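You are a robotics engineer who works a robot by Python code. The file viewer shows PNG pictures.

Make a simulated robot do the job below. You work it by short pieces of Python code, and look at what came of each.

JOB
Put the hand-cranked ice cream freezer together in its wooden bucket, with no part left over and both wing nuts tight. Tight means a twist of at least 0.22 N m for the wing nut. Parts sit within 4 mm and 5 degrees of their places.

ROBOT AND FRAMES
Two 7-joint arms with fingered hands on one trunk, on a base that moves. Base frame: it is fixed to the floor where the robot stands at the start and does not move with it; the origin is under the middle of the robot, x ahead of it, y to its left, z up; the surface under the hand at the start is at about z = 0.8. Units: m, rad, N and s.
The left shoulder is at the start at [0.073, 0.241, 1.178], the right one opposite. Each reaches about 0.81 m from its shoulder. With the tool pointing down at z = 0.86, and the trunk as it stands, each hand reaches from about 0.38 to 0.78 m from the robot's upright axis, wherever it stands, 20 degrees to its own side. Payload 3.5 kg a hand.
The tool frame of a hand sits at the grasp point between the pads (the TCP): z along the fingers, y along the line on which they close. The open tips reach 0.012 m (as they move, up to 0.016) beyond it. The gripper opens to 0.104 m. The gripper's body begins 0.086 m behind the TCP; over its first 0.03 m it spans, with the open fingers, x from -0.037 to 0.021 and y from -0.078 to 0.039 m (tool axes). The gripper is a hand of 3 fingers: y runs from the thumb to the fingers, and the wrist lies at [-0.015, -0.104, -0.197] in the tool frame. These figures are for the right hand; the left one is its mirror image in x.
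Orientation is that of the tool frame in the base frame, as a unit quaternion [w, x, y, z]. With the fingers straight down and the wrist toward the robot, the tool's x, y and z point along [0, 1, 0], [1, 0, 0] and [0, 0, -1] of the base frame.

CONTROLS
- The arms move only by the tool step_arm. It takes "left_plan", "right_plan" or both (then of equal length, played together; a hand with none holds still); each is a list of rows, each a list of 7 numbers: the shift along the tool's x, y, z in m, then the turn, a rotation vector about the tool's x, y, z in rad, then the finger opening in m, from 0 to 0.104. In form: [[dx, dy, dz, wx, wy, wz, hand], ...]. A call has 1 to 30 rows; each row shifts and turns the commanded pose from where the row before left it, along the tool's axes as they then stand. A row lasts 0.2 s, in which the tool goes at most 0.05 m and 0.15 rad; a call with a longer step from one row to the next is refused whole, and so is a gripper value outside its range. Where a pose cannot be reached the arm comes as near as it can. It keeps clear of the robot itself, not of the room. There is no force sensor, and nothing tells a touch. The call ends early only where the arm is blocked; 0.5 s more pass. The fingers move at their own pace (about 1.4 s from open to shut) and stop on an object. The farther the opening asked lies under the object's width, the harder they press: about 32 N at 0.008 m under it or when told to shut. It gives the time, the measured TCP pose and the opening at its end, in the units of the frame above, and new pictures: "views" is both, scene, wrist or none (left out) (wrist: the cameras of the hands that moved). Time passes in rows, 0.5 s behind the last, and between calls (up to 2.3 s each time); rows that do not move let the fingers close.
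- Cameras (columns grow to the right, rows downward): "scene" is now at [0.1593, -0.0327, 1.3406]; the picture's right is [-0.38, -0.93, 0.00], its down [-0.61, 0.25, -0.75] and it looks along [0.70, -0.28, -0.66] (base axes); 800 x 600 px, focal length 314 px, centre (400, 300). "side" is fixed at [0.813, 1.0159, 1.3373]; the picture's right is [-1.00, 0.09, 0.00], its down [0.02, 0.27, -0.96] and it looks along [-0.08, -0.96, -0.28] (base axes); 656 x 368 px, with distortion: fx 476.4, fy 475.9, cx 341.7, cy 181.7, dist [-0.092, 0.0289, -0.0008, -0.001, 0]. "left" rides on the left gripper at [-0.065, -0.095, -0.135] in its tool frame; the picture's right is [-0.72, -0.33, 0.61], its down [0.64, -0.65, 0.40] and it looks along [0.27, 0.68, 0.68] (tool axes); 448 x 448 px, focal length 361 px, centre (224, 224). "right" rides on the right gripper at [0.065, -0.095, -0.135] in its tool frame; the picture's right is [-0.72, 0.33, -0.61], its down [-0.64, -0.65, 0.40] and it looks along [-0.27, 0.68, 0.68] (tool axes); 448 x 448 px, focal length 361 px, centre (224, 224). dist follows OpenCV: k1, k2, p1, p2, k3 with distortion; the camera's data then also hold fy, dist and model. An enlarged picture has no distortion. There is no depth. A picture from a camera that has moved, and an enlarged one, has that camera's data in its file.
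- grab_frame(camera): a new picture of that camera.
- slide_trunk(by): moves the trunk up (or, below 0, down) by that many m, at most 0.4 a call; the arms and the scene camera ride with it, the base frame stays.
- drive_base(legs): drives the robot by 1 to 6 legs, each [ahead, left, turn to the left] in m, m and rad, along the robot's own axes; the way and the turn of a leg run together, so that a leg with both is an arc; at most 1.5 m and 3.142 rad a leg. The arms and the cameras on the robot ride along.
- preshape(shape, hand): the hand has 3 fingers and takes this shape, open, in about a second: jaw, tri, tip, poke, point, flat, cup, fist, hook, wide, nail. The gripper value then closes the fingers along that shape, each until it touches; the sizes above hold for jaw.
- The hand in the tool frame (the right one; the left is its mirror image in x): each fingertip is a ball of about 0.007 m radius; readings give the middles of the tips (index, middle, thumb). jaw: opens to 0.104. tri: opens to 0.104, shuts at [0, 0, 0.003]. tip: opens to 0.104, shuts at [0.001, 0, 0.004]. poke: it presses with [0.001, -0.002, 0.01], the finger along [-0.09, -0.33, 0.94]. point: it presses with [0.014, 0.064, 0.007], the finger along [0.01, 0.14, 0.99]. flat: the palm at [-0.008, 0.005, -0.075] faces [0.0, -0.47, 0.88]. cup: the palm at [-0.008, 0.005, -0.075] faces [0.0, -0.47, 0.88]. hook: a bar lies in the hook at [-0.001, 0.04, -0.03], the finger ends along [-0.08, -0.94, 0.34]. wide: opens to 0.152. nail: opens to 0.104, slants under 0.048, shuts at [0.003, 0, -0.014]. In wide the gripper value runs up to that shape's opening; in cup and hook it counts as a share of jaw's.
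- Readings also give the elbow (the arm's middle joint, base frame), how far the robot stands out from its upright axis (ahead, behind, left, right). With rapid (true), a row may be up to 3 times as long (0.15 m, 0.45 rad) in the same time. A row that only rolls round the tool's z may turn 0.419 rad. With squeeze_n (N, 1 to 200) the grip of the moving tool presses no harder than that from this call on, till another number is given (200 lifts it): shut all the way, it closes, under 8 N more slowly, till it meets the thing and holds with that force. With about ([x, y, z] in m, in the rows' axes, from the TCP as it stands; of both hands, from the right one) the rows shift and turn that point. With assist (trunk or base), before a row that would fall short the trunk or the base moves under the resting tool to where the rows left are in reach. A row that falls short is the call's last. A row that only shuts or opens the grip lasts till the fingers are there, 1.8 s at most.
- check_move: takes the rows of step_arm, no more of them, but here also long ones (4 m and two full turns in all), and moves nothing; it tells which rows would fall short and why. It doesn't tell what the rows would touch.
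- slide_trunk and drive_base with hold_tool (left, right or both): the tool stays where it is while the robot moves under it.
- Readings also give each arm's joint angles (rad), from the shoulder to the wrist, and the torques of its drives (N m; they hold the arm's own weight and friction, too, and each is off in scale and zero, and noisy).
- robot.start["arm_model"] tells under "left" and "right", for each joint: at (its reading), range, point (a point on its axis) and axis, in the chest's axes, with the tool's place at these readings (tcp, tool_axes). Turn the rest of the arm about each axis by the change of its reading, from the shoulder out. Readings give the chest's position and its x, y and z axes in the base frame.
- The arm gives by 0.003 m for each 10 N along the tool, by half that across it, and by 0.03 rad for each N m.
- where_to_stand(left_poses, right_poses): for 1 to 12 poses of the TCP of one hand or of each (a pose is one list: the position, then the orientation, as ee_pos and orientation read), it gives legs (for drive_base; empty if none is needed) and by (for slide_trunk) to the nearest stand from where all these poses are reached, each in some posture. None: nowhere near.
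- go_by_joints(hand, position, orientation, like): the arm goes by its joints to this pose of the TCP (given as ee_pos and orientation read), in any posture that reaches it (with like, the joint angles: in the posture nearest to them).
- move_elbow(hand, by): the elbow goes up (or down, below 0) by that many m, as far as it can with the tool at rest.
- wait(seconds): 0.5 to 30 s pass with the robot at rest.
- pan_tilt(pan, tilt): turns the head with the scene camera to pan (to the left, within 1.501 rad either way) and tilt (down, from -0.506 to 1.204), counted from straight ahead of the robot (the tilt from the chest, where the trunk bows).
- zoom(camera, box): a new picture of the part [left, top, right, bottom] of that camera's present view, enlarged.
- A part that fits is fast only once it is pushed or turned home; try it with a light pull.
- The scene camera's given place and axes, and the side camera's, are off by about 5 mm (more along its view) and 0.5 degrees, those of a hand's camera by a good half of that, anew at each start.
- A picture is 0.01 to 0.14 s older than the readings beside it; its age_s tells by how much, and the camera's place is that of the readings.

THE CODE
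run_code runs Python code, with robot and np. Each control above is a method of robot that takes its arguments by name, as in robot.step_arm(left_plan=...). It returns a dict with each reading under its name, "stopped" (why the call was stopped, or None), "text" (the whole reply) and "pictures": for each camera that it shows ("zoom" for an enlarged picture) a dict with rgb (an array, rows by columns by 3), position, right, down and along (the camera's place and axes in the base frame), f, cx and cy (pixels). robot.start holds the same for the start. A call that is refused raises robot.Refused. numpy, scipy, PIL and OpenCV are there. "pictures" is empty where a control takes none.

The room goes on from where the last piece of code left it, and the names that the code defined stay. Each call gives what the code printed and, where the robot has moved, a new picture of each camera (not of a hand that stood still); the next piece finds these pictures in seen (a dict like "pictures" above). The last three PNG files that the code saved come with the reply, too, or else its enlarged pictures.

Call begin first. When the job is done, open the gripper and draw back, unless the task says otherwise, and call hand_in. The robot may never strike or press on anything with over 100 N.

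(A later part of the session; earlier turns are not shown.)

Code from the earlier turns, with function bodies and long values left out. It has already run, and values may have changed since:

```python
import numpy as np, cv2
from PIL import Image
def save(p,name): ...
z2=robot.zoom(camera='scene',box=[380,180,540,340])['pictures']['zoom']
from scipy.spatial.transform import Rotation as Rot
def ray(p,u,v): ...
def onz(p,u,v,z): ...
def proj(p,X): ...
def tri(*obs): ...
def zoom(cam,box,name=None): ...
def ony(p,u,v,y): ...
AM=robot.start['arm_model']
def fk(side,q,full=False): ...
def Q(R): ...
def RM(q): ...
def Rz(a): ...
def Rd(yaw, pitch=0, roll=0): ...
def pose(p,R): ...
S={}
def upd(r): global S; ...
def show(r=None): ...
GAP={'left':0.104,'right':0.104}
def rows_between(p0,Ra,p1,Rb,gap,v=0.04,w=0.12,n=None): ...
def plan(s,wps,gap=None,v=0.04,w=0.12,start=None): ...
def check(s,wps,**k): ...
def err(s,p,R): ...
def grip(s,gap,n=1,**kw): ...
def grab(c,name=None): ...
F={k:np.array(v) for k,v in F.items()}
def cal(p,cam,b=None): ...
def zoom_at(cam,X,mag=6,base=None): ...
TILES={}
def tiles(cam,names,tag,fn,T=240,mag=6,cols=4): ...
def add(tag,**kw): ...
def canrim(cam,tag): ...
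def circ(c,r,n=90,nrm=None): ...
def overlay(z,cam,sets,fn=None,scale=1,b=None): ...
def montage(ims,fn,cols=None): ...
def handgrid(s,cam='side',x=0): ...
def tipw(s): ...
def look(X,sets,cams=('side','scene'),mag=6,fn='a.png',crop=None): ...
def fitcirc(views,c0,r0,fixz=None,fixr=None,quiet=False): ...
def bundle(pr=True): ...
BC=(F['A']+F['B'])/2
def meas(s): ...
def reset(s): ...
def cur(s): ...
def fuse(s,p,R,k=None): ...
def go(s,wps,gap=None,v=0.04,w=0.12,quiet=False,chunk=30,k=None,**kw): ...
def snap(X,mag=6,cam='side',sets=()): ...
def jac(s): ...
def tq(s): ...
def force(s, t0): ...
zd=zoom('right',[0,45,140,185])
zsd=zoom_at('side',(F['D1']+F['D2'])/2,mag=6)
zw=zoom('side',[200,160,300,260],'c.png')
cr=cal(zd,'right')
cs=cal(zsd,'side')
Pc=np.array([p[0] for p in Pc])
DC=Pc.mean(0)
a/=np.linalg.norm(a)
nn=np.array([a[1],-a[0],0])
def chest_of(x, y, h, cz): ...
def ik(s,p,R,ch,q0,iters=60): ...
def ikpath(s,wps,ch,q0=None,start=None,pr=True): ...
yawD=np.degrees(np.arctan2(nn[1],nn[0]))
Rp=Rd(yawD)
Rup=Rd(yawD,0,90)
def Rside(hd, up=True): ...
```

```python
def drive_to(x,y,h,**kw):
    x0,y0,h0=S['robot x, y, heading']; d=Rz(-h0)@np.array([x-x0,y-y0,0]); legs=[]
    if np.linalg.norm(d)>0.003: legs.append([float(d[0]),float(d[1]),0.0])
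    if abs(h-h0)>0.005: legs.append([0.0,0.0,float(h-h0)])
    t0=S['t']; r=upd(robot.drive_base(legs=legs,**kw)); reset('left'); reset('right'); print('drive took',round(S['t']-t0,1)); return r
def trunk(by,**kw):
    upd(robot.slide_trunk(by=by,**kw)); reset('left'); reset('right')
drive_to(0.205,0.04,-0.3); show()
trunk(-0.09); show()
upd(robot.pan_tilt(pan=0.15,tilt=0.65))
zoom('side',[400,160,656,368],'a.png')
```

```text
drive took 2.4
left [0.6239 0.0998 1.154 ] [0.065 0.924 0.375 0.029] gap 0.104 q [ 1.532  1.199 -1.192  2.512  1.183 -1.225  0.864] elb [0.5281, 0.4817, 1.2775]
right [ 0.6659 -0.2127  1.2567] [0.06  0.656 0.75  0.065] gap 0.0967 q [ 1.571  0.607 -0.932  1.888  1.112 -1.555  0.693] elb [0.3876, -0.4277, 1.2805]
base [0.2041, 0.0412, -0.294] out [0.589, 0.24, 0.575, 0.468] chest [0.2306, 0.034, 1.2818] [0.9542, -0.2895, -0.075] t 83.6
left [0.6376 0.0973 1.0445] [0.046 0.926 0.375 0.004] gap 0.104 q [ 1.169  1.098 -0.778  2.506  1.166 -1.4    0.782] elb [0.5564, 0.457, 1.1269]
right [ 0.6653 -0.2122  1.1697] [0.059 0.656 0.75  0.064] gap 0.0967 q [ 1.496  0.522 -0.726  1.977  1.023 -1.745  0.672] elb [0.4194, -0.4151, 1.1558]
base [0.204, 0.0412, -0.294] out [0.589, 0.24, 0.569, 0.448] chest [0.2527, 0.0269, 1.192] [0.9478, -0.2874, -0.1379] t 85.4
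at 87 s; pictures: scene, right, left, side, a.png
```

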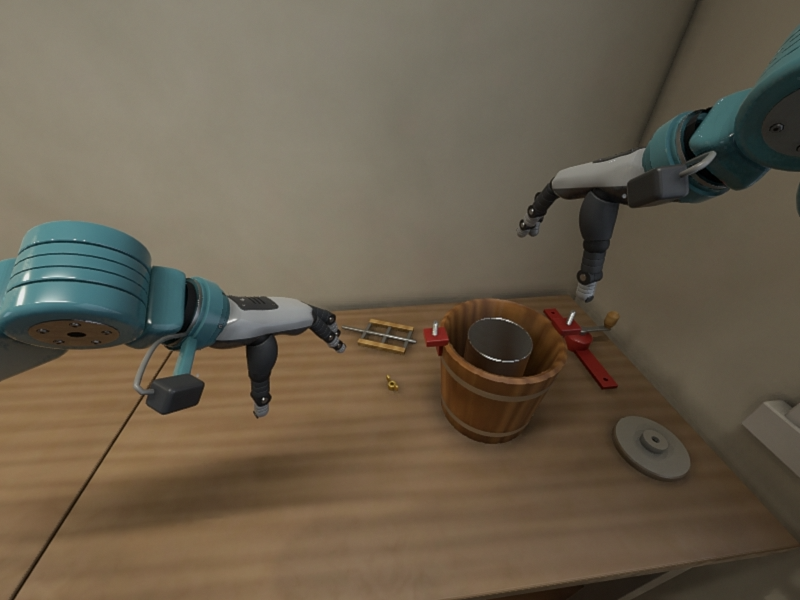

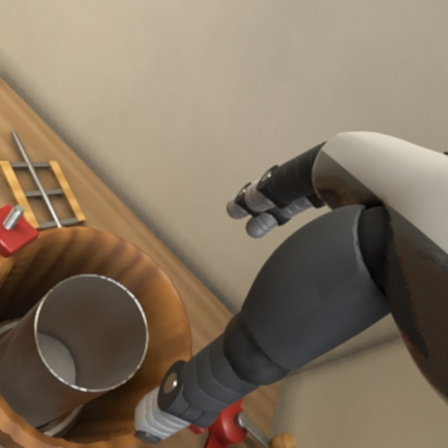

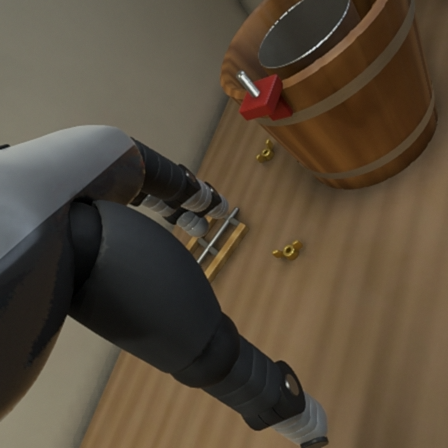

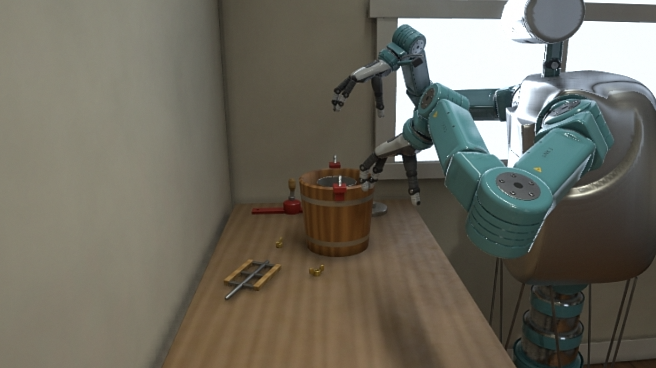

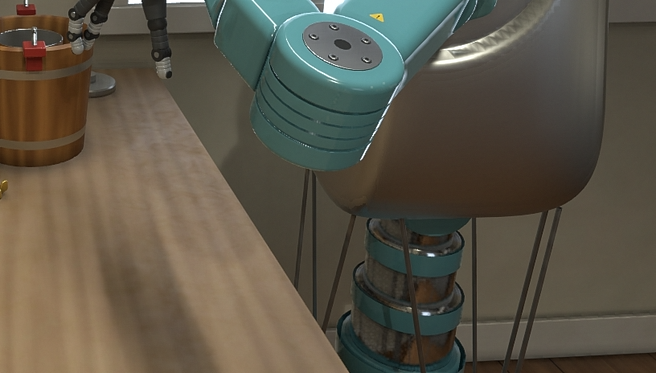

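```python
G=DC+0.004*a   # a bit toward the long end (centre of mass)
check('left',[([0.78,0.1,1.03],Rp),([G[0],G[1],0.93],Rp),([G[0],G[1],0.811],Rp),([G[0],G[1],0.90],Rp),([0.82,0.15,0.98],Rp),([0.78,0.12,0.98],Rside(20))])
ch=(np.array(S['chest position']),np.array(S['chest axes']).T)
ikpath('left',[([0.78,0.1,1.03],Rp),([G[0],G[1],0.93],Rp),([G[0],G[1],0.811],Rp)],ch)
```

```text
left hand would fall short: row 3 (row 3: the arm is stretched; short by 0.01 m and 0.0 rad; another posture of the arm reaches the last pose; with assist the robot looks for a place from which the rows are in reach)
left fingertips at the last pose, as now bent (base frame): [[0.802, 0.067, 0.973], [0.803, 0.066, 0.99], [0.761, 0.176, 0.979]]
left [0.78 0.1  1.03] err 0.0 0.0 q [ 1.29  0.86 -0.9   1.99  0.96 -1.54  0.78] elb [0.596 0.396 1.117] min y 0.396
left [ 0.942  -0.0267  0.93  ] err 0.0001 0.0001 q [ 1.42  0.19 -1.04  0.74  0.81 -1.05  0.36] elb [0.63  0.199 1.117] min y 0.199
left [ 0.942  -0.0267  0.811 ] err 0.0038 0.0038 q [ 1.34 -0.03 -1.01  0.2   0.88 -0.67  0.11] elb [0.605 0.137 1.095] min y 0.137
at 89 s; pictures: scene, side
```

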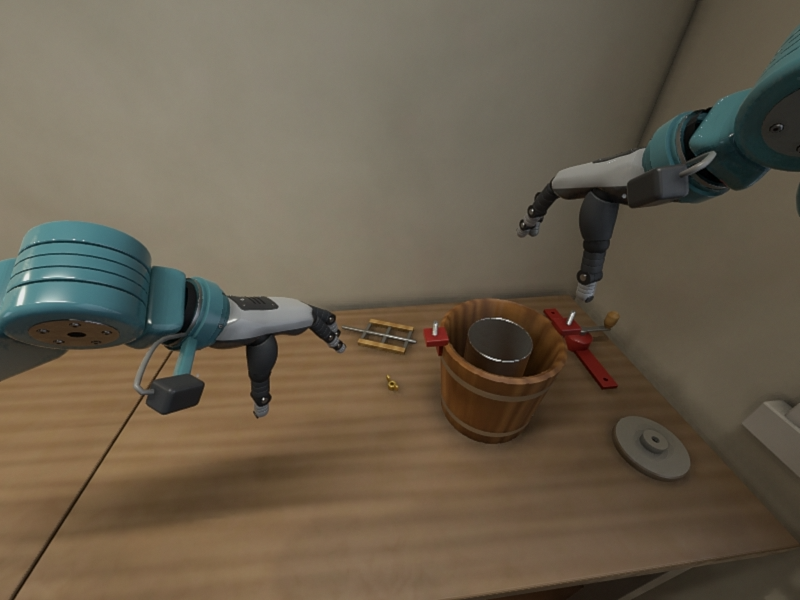

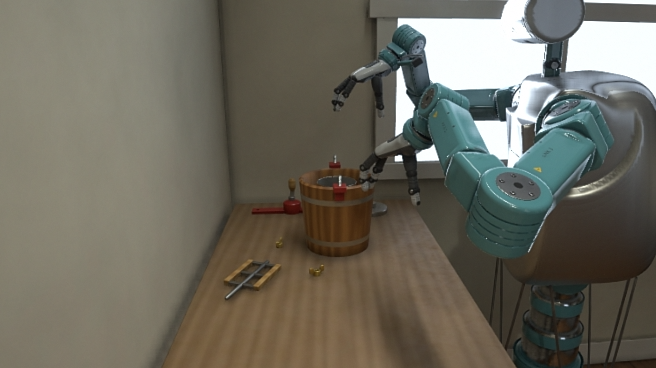

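```python
drive_to(0.222,0.0,-0.38); show()
r=check('left',[([0.78,0.1,1.05],Rp),([G[0],G[1],0.93],Rp),([G[0],G[1],0.811],Rp),([G[0],G[1],0.90],Rp),([0.82,0.15,0.98],Rp),([0.78,0.12,0.98],Rside(20))])
if 'every row' in r['text']:
    go('left',[([0.76,0.12,1.05],Rp),([0.88,0.03,0.97],Rp),([G[0],G[1],0.88],Rp)],gap=0.104)
    zs=look(G+[0,0,0.02],[Pc,tipw('left')],cams=('side','scene'))
```

```text
drive took 5.8
left [0.6589 0.0162 1.0441] [0.044 0.942 0.333 0.001] gap 0.104 q [ 1.169  1.098 -0.778  2.506  1.168 -1.4    0.784] elb [0.6075, 0.3853, 1.1275]
right [ 0.6586 -0.2949  1.1687] [0.06  0.688 0.72  0.062] gap 0.0967 q [ 1.494  0.524 -0.726  1.977  1.023 -1.744  0.672] elb [0.399, -0.4717, 1.1556]
base [0.2273, -0.0021, -0.38] out [0.589, 0.24, 0.568, 0.448] chest [0.269, -0.0195, 1.1931] [0.9187, -0.3699, -0.1385] t 92.8
every row is in reach
left fingertips at the last pose, as now bent (base frame): [[0.802, 0.067, 0.973], [0.803, 0.067, 0.99], [0.761, 0.177, 0.979]]
left at [ 0.9408 -0.0273  0.8795] meas-cmd mm [-2.4 -1.1 -1.1] deg [-0.2  0.   0.1] gap 0.104 elb [0.6533, 0.225, 1.0643] q [1.187, 0.524, -0.981, 1.169, 0.74, -1.075, 0.513]
at 96 s; pictures: scene, right, left, side, a.png
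```

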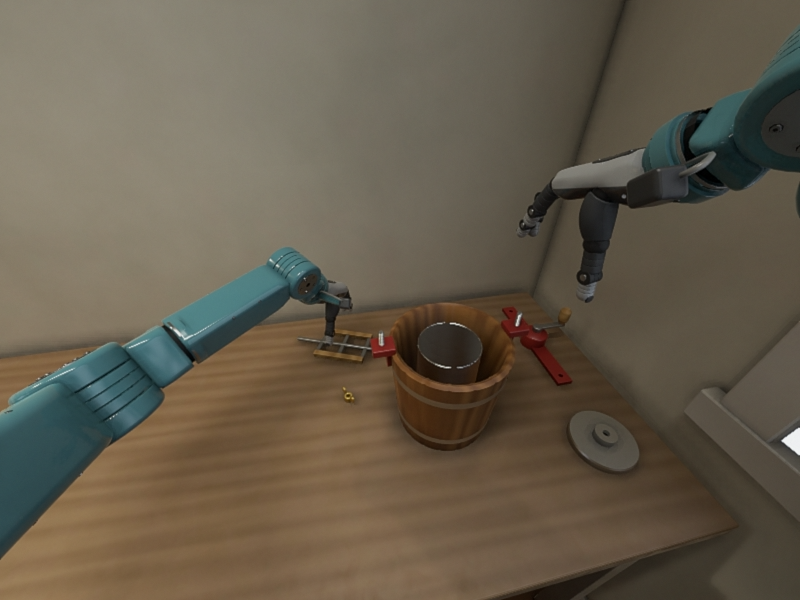

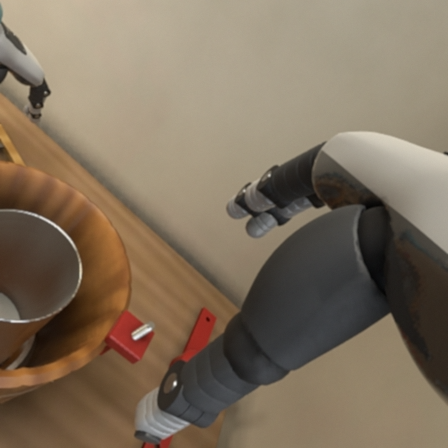

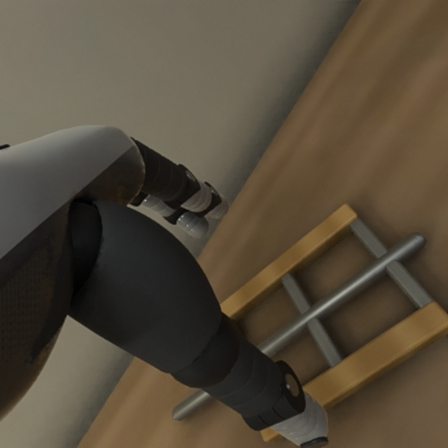

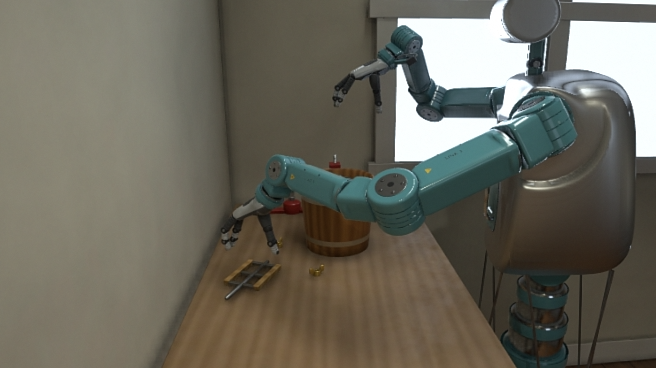

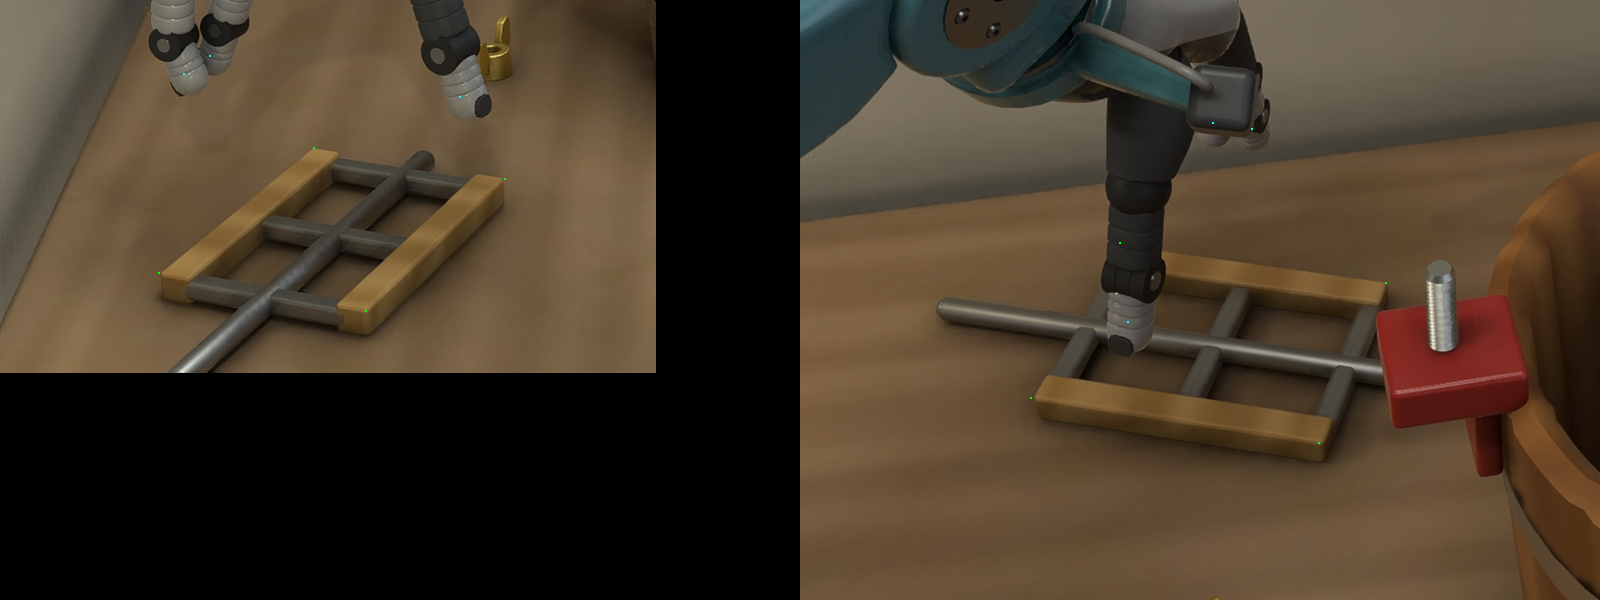

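```python
G2=G+0.002*nn
go('left',[([G2[0],G2[1],0.84],Rp)],v=0.012)
go('left',[([G2[0],G2[1],0.822],Rp)],v=0.006)
t0=tq('left')
for z in (0.818,0.815,0.812):
    go('left',[([G2[0],G2[1],z],Rp)],v=0.003,k=0,quiet=True)
    f=force('left',t0); print(z,S['left_ee_pos'],f)
    if f[2]>5: break
zs=look(G,[Pc,tipw('left')],cams=('side','scene'))
```

```text
left at [ 0.9446 -0.0271  0.8396] meas-cmd mm [ 2.3  1.2 -1.1] deg [-0.  -0.2  0. ] gap 0.104 elb [0.6497, 0.2148, 1.0529] q [1.145, 0.483, -0.986, 1.063, 0.719, -0.974, 0.482]
left at [ 0.944  -0.0276  0.822 ] meas-cmd mm [ 0.6 -0.3 -0.1] deg [-0.  -0.2  0. ] gap 0.104 elb [0.6423, 0.2143, 1.0484] q [1.121, 0.466, -0.99, 1.025, 0.705, -0.93, 0.478]
0.818 [0.9429, -0.0263, 0.8191] [-0.6308  0.9376  0.9264]
0.815 [0.9433, -0.0267, 0.8164] [-0.0541  0.2997 -0.0679]
0.812 [0.9446, -0.0264, 0.8133] [-0.5883  0.8765  0.7842]
at 102 s; pictures: scene, left, side, a.png
```

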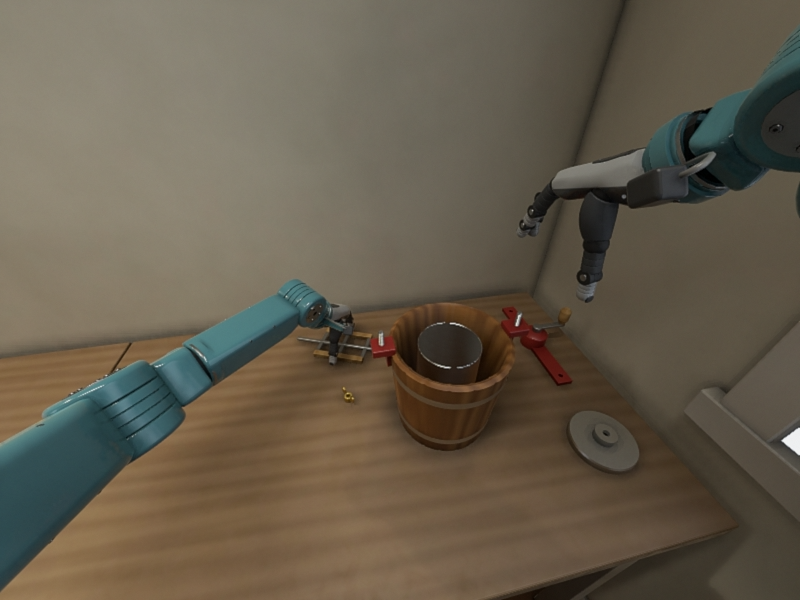

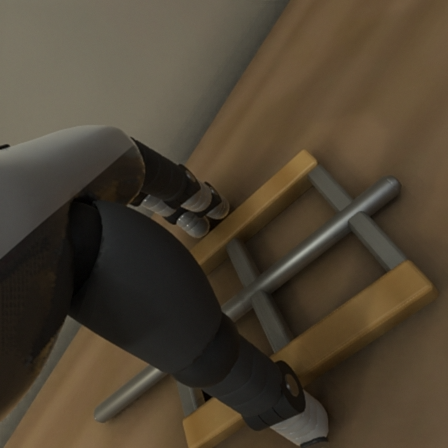

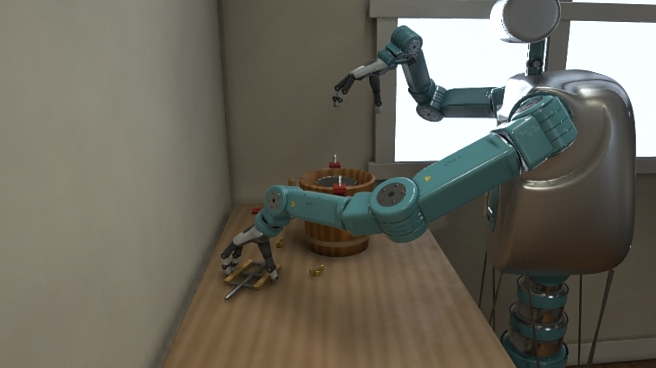

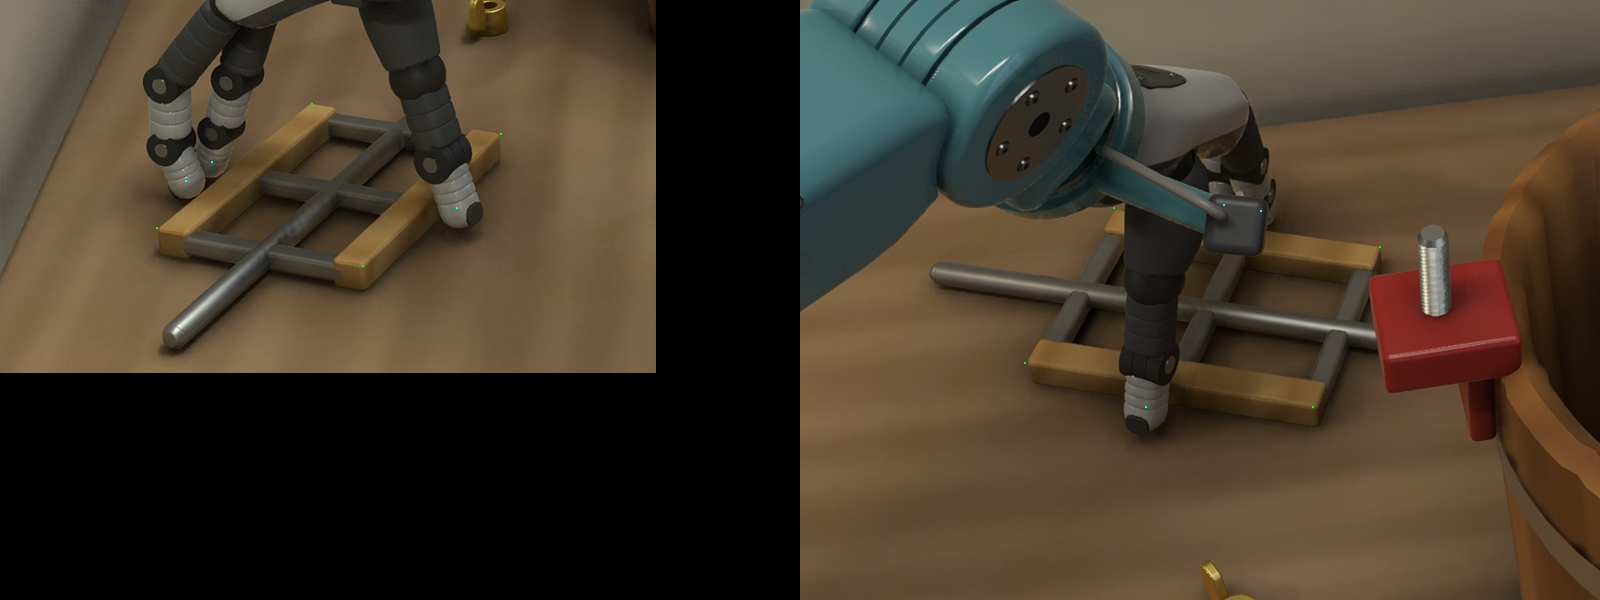

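```python
Rp1=Rd(yawD,1.0)
for z in (0.8105,0.809,0.8075,0.806):
    go('left',[([G2[0],G2[1],z],Rp1)],v=0.003,k=0,quiet=True)
    f=force('left',t0); print(z,S['left_ee_pos'],f)
    if f[2]>3.5: break
go('left',[([G2[0],G2[1],z+0.0015],Rp1)],v=0.003,k=0,quiet=True)
grip('left',0.0,n=2,squeeze_n=20)
ims=[]; snap(G)
go('left',[([G2[0],G2[1],0.83],Rp1)],v=0.004); snap(G); print(S['left_fingertips'])
montage(ims,'a.png')
```

```text
0.8105 [0.9442, -0.0265, 0.8115] [-1.0042  0.8995  0.881 ]
0.809 [0.9446, -0.0285, 0.8113] [-0.5838  0.5125  1.4726]
0.8075 [0.9449, -0.0286, 0.811] [-0.7851  1.1745  3.2827]
0.806 [0.944, -0.0281, 0.8102] [-0.3906  0.8229  4.6769]
left gap 0.0874 tips [[-0.0061, 0.0519, 0.0036], [0.0115, 0.0528, 0.0042], [0.001, -0.054, 0.0023]] pos [0.9439, -0.0252, 0.8098]
left at [ 0.9438 -0.0273  0.8302] meas-cmd mm [-0.2  1.2  0.8] deg [ 0.  -0.   0.4] gap 0.0875 elb [0.6465, 0.2199, 1.0511] q [1.138, 0.492, -1.018, 1.065, 0.712, -0.934, 0.51]
[[-0.006, 0.0501, 0.0041], [0.0108, 0.0509, 0.0041], [0.0002, -0.051, 0.003]]
at 109 s; pictures: scene, left, side, a.png
```

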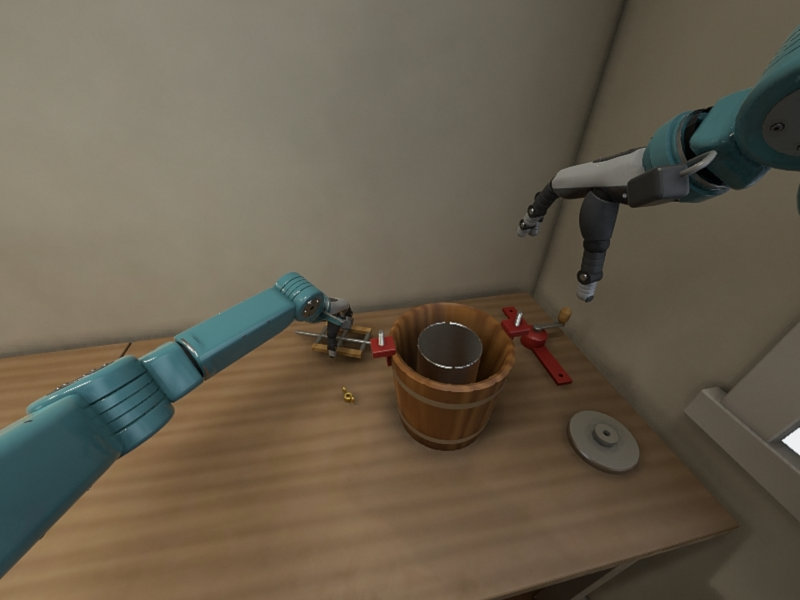

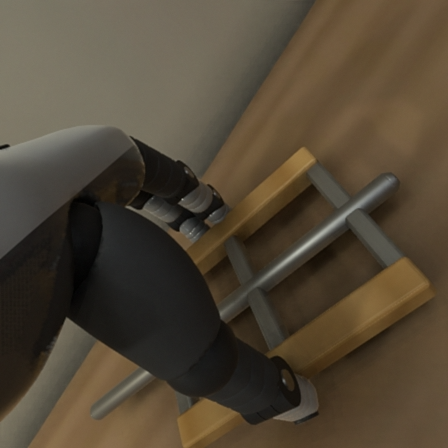

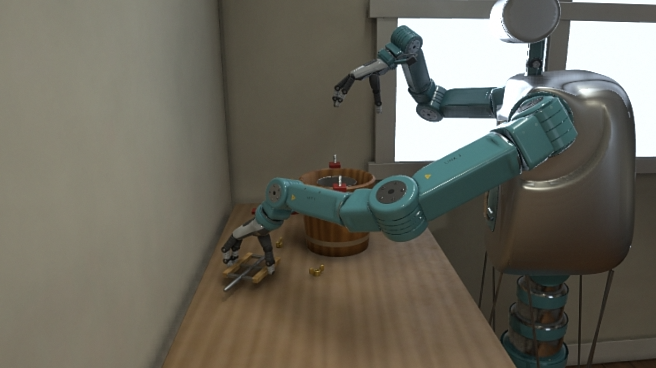

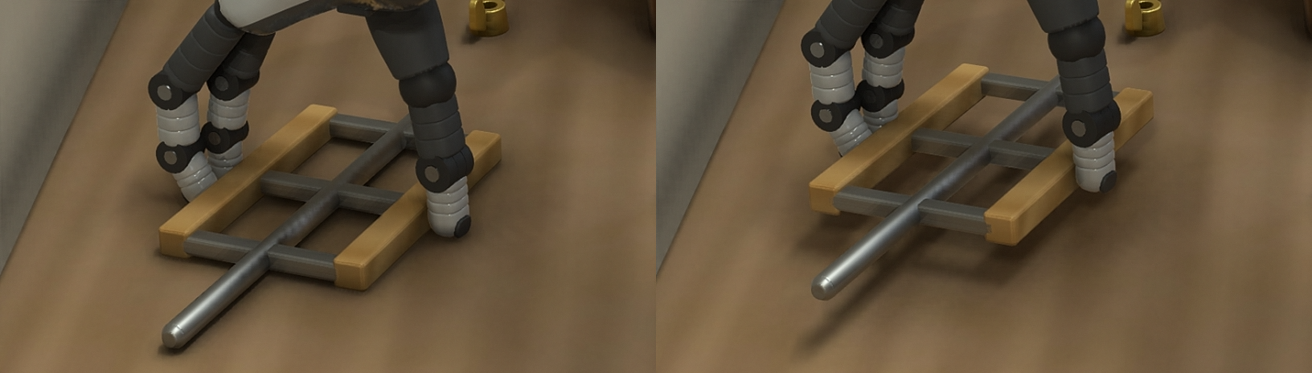

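```python
go('left',[([G2[0]-0.01,G2[1]+0.01,0.92],Rp1),([0.84,0.08,1.0],Rp1)],v=0.025)
trunk(0.05)
drive_to(0.2,0.03,0.0); show()
upd(robot.pan_tilt(pan=0.1,tilt=0.55))
ch=(np.array(S['chest position']),np.array(S['chest axes']).T)
HP=np.array([0.76,0.12,0.99])
for hd in (20,0,40):
    ikpath('left',[([0.78,0.2,1.02],Rd(-10)),(HP,Rside(hd))],ch)
```

```text
left at [0.8398 0.0797 0.9996] meas-cmd mm [-1.  -1.7 -1.8] deg [ 0.  -0.   0.4] gap 0.0872 elb [0.6145, 0.3713, 1.1129] q [1.14, 1.033, -0.833, 1.943, 0.949, -1.379, 0.709]
drive took 2.2
left [0.7371 0.3357 1.0488] [0.006 0.721 0.693 0.005] gap 0.0869 q [ 0.963  0.897 -0.593  1.88   0.864 -1.492  0.576] elb [0.4188, 0.4966, 1.1256]
right [ 0.7113 -0.0788  1.2182] [0.048 0.54  0.837 0.071] gap 0.0967 q [ 1.415  0.464 -0.665  1.922  0.962 -1.772  0.599] elb [0.5251, -0.3287, 1.1895]
base [0.1965, 0.0289, 0.002] out [0.617, 0.24, 0.544, 0.432] chest [0.2313, 0.0313, 1.2416] [0.9949, -0.0022, -0.1006] t 117.5
left [0.78 0.2  1.02] err 0.0001 0.0001 q [ 1.09  0.53 -0.79  1.68  0.69 -1.49  0.59] elb [0.489 0.406 1.108] min y 0.406
left [0.76 0.12 0.99] err 0.0 0.0 q [ 1.04  0.57 -1.63  1.87 -0.75 -1.1   0.23] elb [0.467 0.411 1.079] min y 0.405
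left [0.78 0.2  1.02] err 0.0001 0.0001 q [ 1.09  0.53 -0.79  1.68  0.69 -1.49  0.59] elb [0.489 0.406 1.108] min y 0.406
left [0.76 0.12 0.99] err 0.0002 0.0 q [ 0.79  0.74 -1.26  1.86 -0.96 -0.44  0.3 ] elb [0.412 0.454 1.058] min y 0.41
left [0.78 0.2  1.02] err 0.0001 0.0001 q [ 1.09  0.53 -0.79  1.68  0.69 -1.49  0.59] elb [0.489 0.406 1.108] min y 0.406
left [0.76 0.12 0.99] err 0.0 0.0 q [ 1.18  0.31 -1.79  1.72 -0.54 -1.59  0.27] elb [0.509 0.337 1.094] min y 0.337
at 119 s; pictures: scene, right, left, side
```

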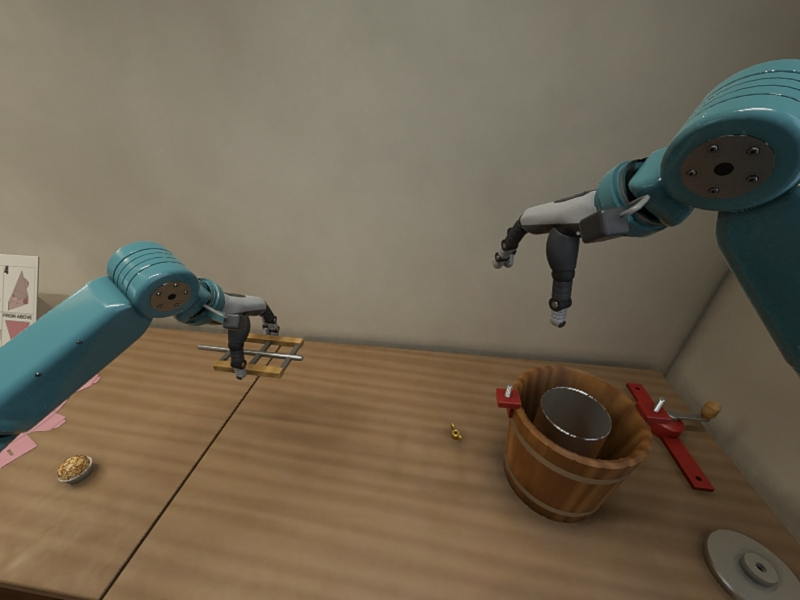

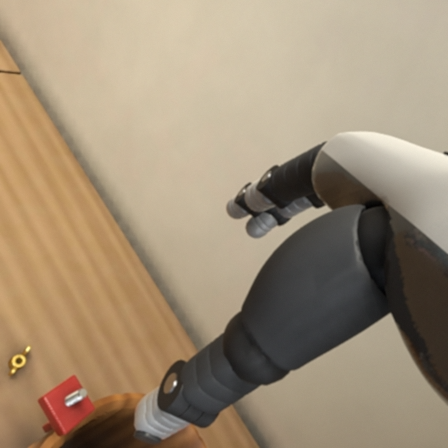

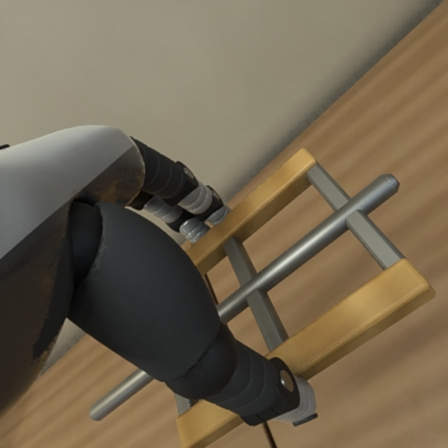

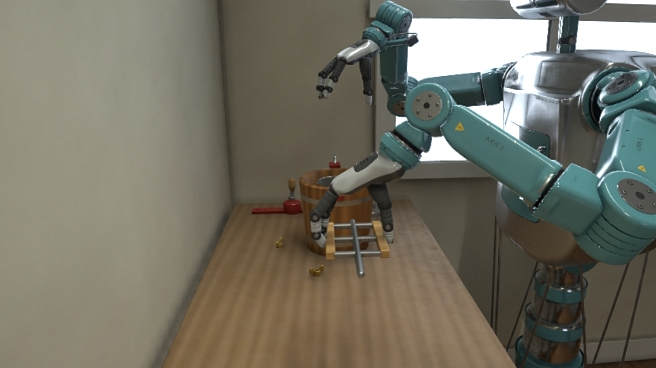

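```python
RH=Rside(10); HP=np.array([0.76,0.12,0.97])
r=check('left',[([0.78,0.2,1.02],Rd(-10)),(HP,RH)])
if 'every row' in r['text']:
    go('left',[([0.78,0.2,1.02],Rd(-10)),(HP,RH)],v=0.025,w=0.08)
    p,R=cur('left'); F['T']=p+R@np.array([0.118,0,0.005]); F['U']=p+R@np.array([-0.082,0,0.005])
    tiles('scene',['T','U'],'x1','a.png',T=400,mag=4); tiles('side',['T','U'],'x2','b.png',T=360,mag=4)
```

```text
every row is in reach
left fingertips at the last pose, as now bent (base frame): [[0.774, 0.072, 0.965], [0.774, 0.072, 0.982], [0.755, 0.171, 0.972]]
left at [0.7615 0.1205 0.9694] meas-cmd mm [ 3.   1.1 -1.1] deg [0.1 0.3 0.2] gap 0.0869 elb [0.4339, 0.4352, 1.0611] q [0.89, 0.658, -1.477, 1.831, -0.913, -0.773, 0.297]
at 128 s; pictures: scene, left, side, a.png, b.png
```

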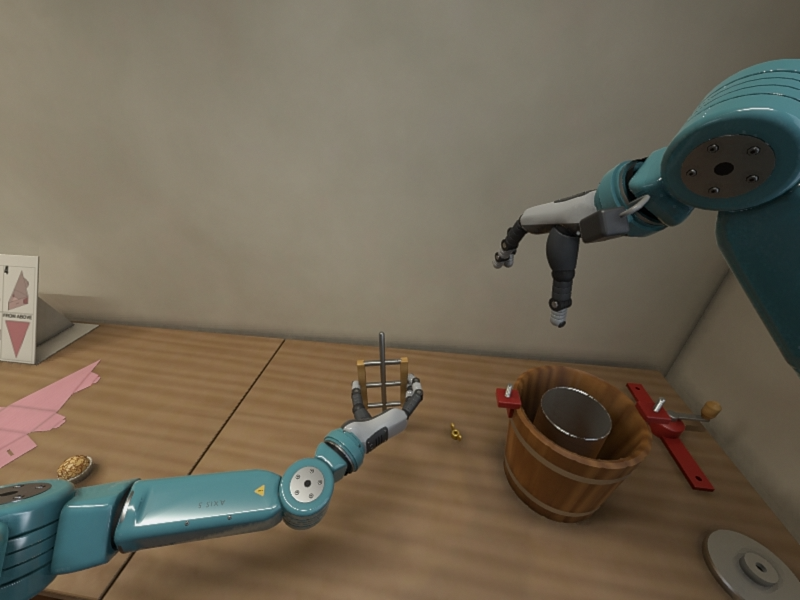

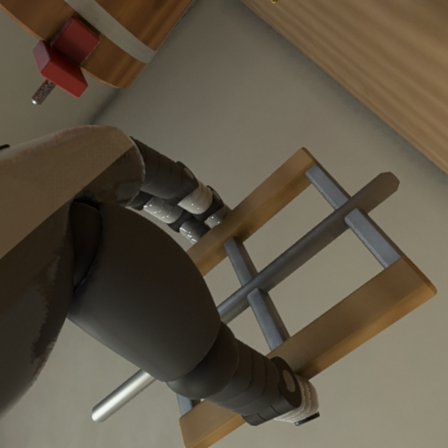

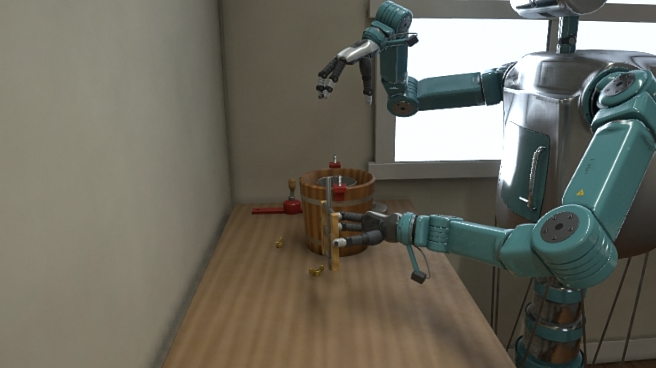

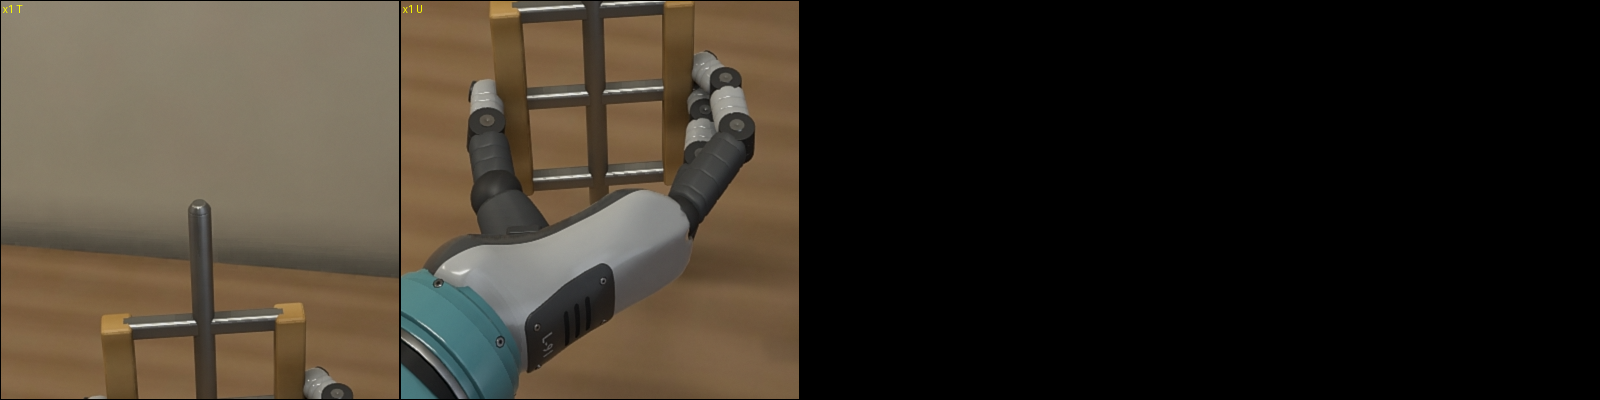

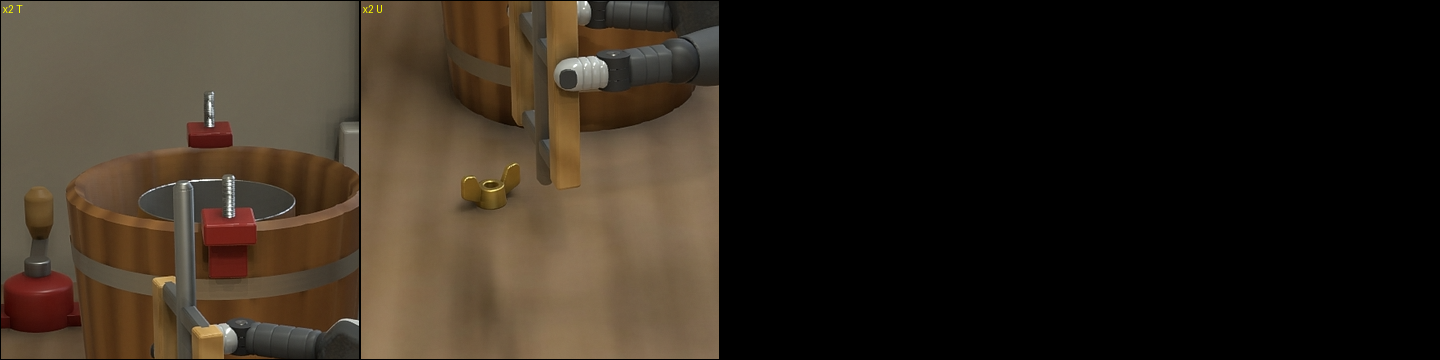

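```python
def T3(*o): return tri(*[(cal(TILES[(t,n)],TILES[(t,n)]['cam']),u,v) for t,n,u,v in o])
T,e=T3(('x1','T',199,204),('x2','T',183,184)); print(T,e,F['T'])
RT=Rd(35)
off=RT@np.array([0.002,0,0])
r=check('right',[(T+off+[0,0,0.10],RT),(T+off-[0,0,0.016],RT),(T+off+[0,0,0.15],RT),([BC[0],BC[1],1.24],RT),([BC[0],BC[1],1.0],RT)])
go('right',[(T+off+[0,0,0.11],RT),(T+off+[0,0,0.02],RT)],gap=0.045,v=0.03)
zs=look(T,[[T],tipw('right')],cams=('side','scene'))
```

```text
[0.7656 0.1219 1.0857] [0.0003, 0.0003] [0.7667 0.1213 1.0874]
every row is in reach
right fingertips at the last pose, as now bent (base frame): [[0.768, -0.169, 0.997], [0.778, -0.183, 0.996], [0.675, -0.241, 0.998]]
right at [0.764  0.1228 1.1065] meas-cmd mm [-1.  -1.6  1.5] deg [-0.1 -0.1 -0. ] gap 0.0449 elb [0.5524, -0.1876, 1.2314] q [1.621, 0.012, -1.255, 1.21, 1.07, -1.292, 0.553]
at 133 s; pictures: scene, right, side, a.png
```

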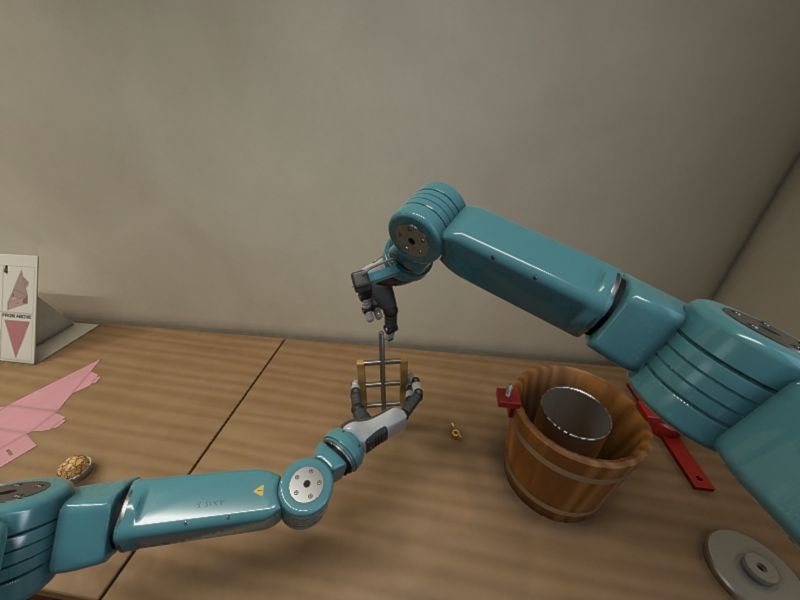

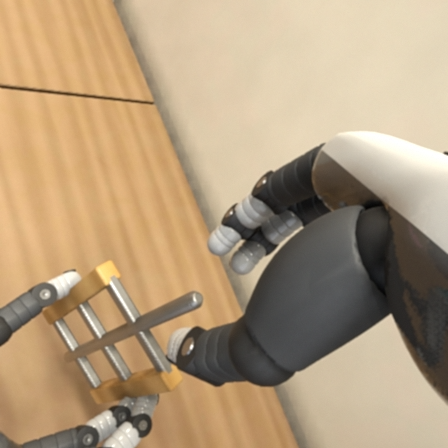

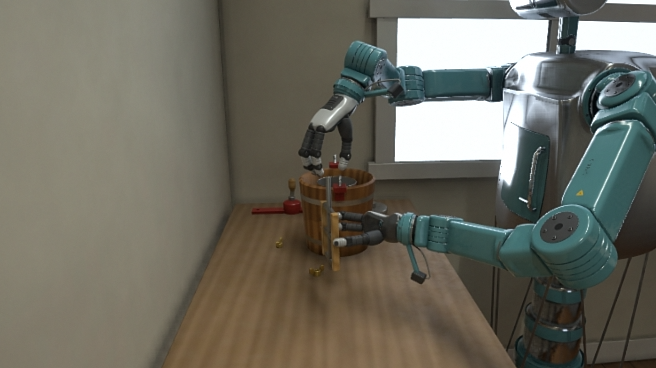

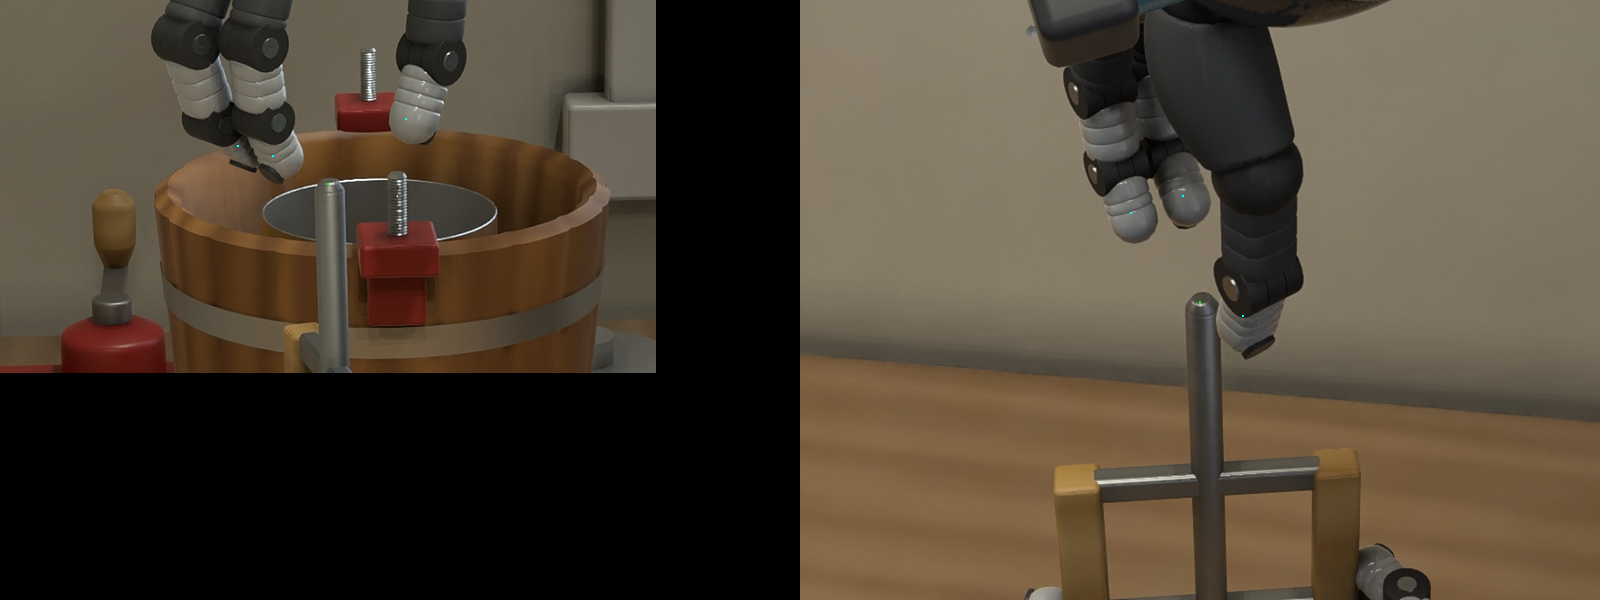

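```python
def in_tool(s,X):
    p,R=meas(s); return R.T@(np.asarray(X)-p)
print(in_tool('right',onz(cal(seen['right'],'right'),197,298,T[2])), in_tool('right',T))
PG=T+off+np.array([0.002,0.001,-0.015])
go('right',[(PG+[0,0,0.03],RT),(PG,RT)],v=0.01)
grip('right',0.024)
zs=look(T-[0,0,0.01],[[T],tipw('right')],cams=('side','scene'))
zr=zoom('right',[140,190,280,330],'b.png')
```

```text
[-0.0011  0.0013  0.0215] [-0.0012  0.0017  0.0215]
right at [0.7663 0.1247 1.0704] meas-cmd mm [-0.6  0.3 -0.9] deg [-0.1 -0.1 -0. ] gap 0.0449 elb [0.5526, -0.1846, 1.2109] q [1.559, 0.01, -1.283, 1.203, 1.023, -1.236, 0.555]
right gap 0.0238 tips [[0.0065, 0.0156, 0.0025], [-0.0112, 0.0177, 0.0033], [0.0009, -0.0147, 0.0015]] pos [0.7661, 0.1247, 1.07]
at 135 s; pictures: scene, right, side, a.png, b.png
```

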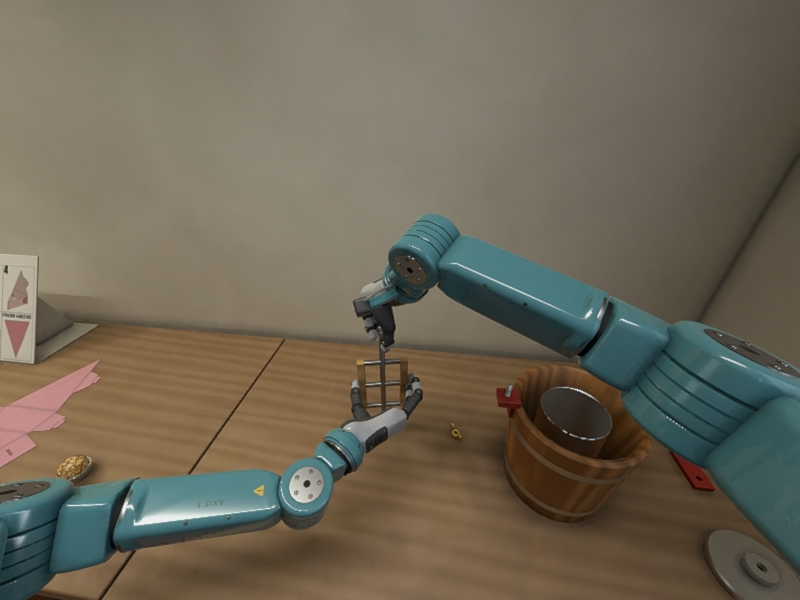

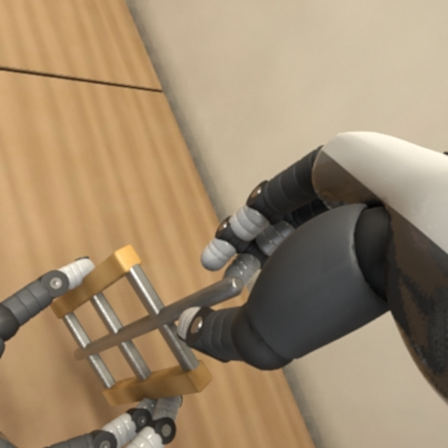

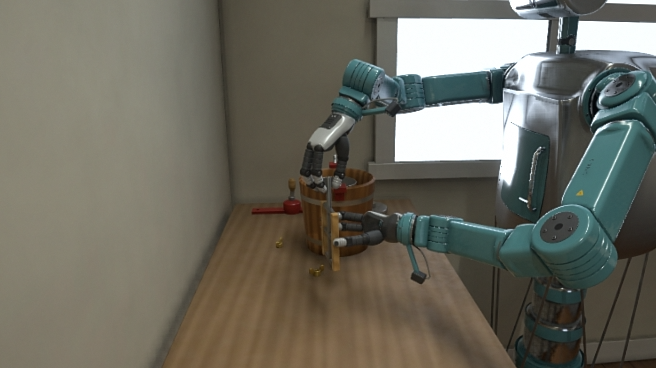

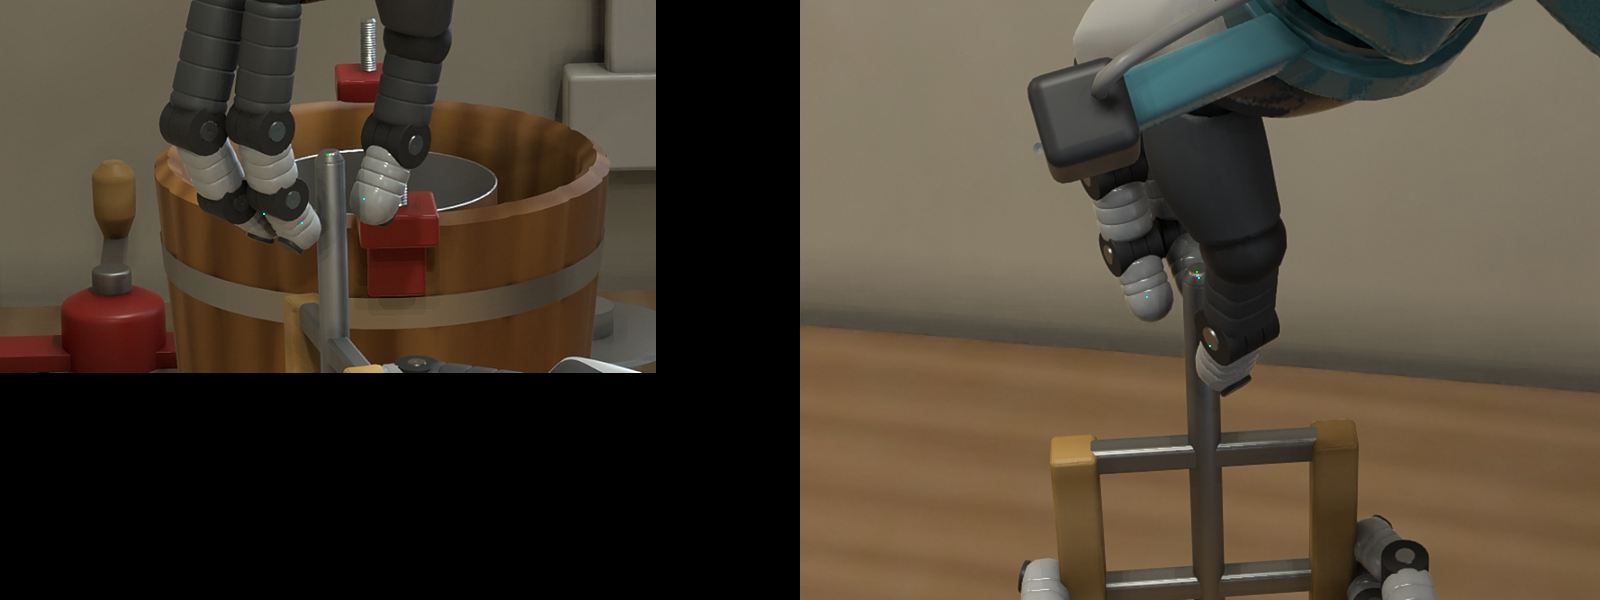

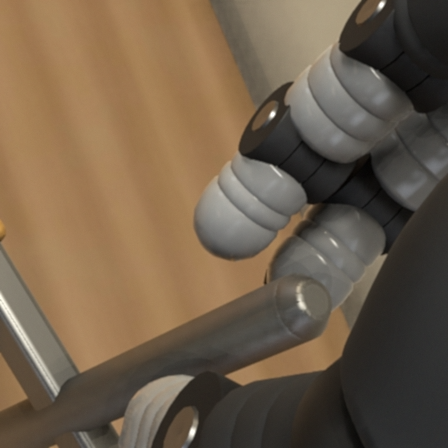

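```python
cz=cal(zr,'right'); p,R=meas('right')
print('shaft top in tool',in_tool('right',onz(cz,311,298,T[2])),'pred',in_tool('right',T))
print('index',in_tool('right',onz(cz,232,220,p[2]-0.0035)),'middle',in_tool('right',onz(cz,308,275,p[2]-0.0035)))
print('tri',tri((cz,311,298),(cal(zs['side'],'side'),330,155),(cal(zs['scene'],'scene'),397,273)))
print('index tri',[ (in_tool('right',x[0]),x[1]) for x in [tri((cz,232,220),(cal(zs['side'],'side'),301,228),(cal(zs['scene'],'scene'),350,299))]])
```

```text
shaft top in tool [-0.0015 -0.003  -0.0157] pred [-0.002  -0.002  -0.0157]
index [0.0065 0.0145 0.0035] middle [-0.0102  0.016   0.0035]
tri (array([0.765 , 0.1219, 1.0858]), [0.0004, 0.0001, 0.0003])
index tri [(array([0.0058, 0.0157, 0.0038]), [0.0008, 0.0001, 0.0007])]
at 135 s; pictures: none, as the robot has not moved
```

```python
PG2=cur('right')[0]+RT@np.array([0.0003,-0.004,0])
go('right',[(PG2,RT)],v=0.004)
grip('right',0.0,n=3,squeeze_n=18)
zs=look(T-[0,0,0.01],[[T],tipw('right')],cams=('side','scene'))
zr=zoom('right',[140,190,280,330],'b.png')
```

```text
right at [0.7627 0.1226 1.0704] meas-cmd mm [-0.4 -0.  -0.1] deg [ 0.  -0.2  0.1] gap 0.023 elb [0.5515, -0.1881, 1.209] q [1.557, 0.021, -1.283, 1.227, 1.018, -1.243, 0.571]
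right gap 0.0002 tips [[0.0062, -0.0005, 0.003], [-0.0109, 0.0088, 0.004], [-0.0007, -0.0058, 0.0014]] pos [0.764, 0.1214, 1.0701]
at 137 s; pictures: scene, right, side, a.png, b.png
```

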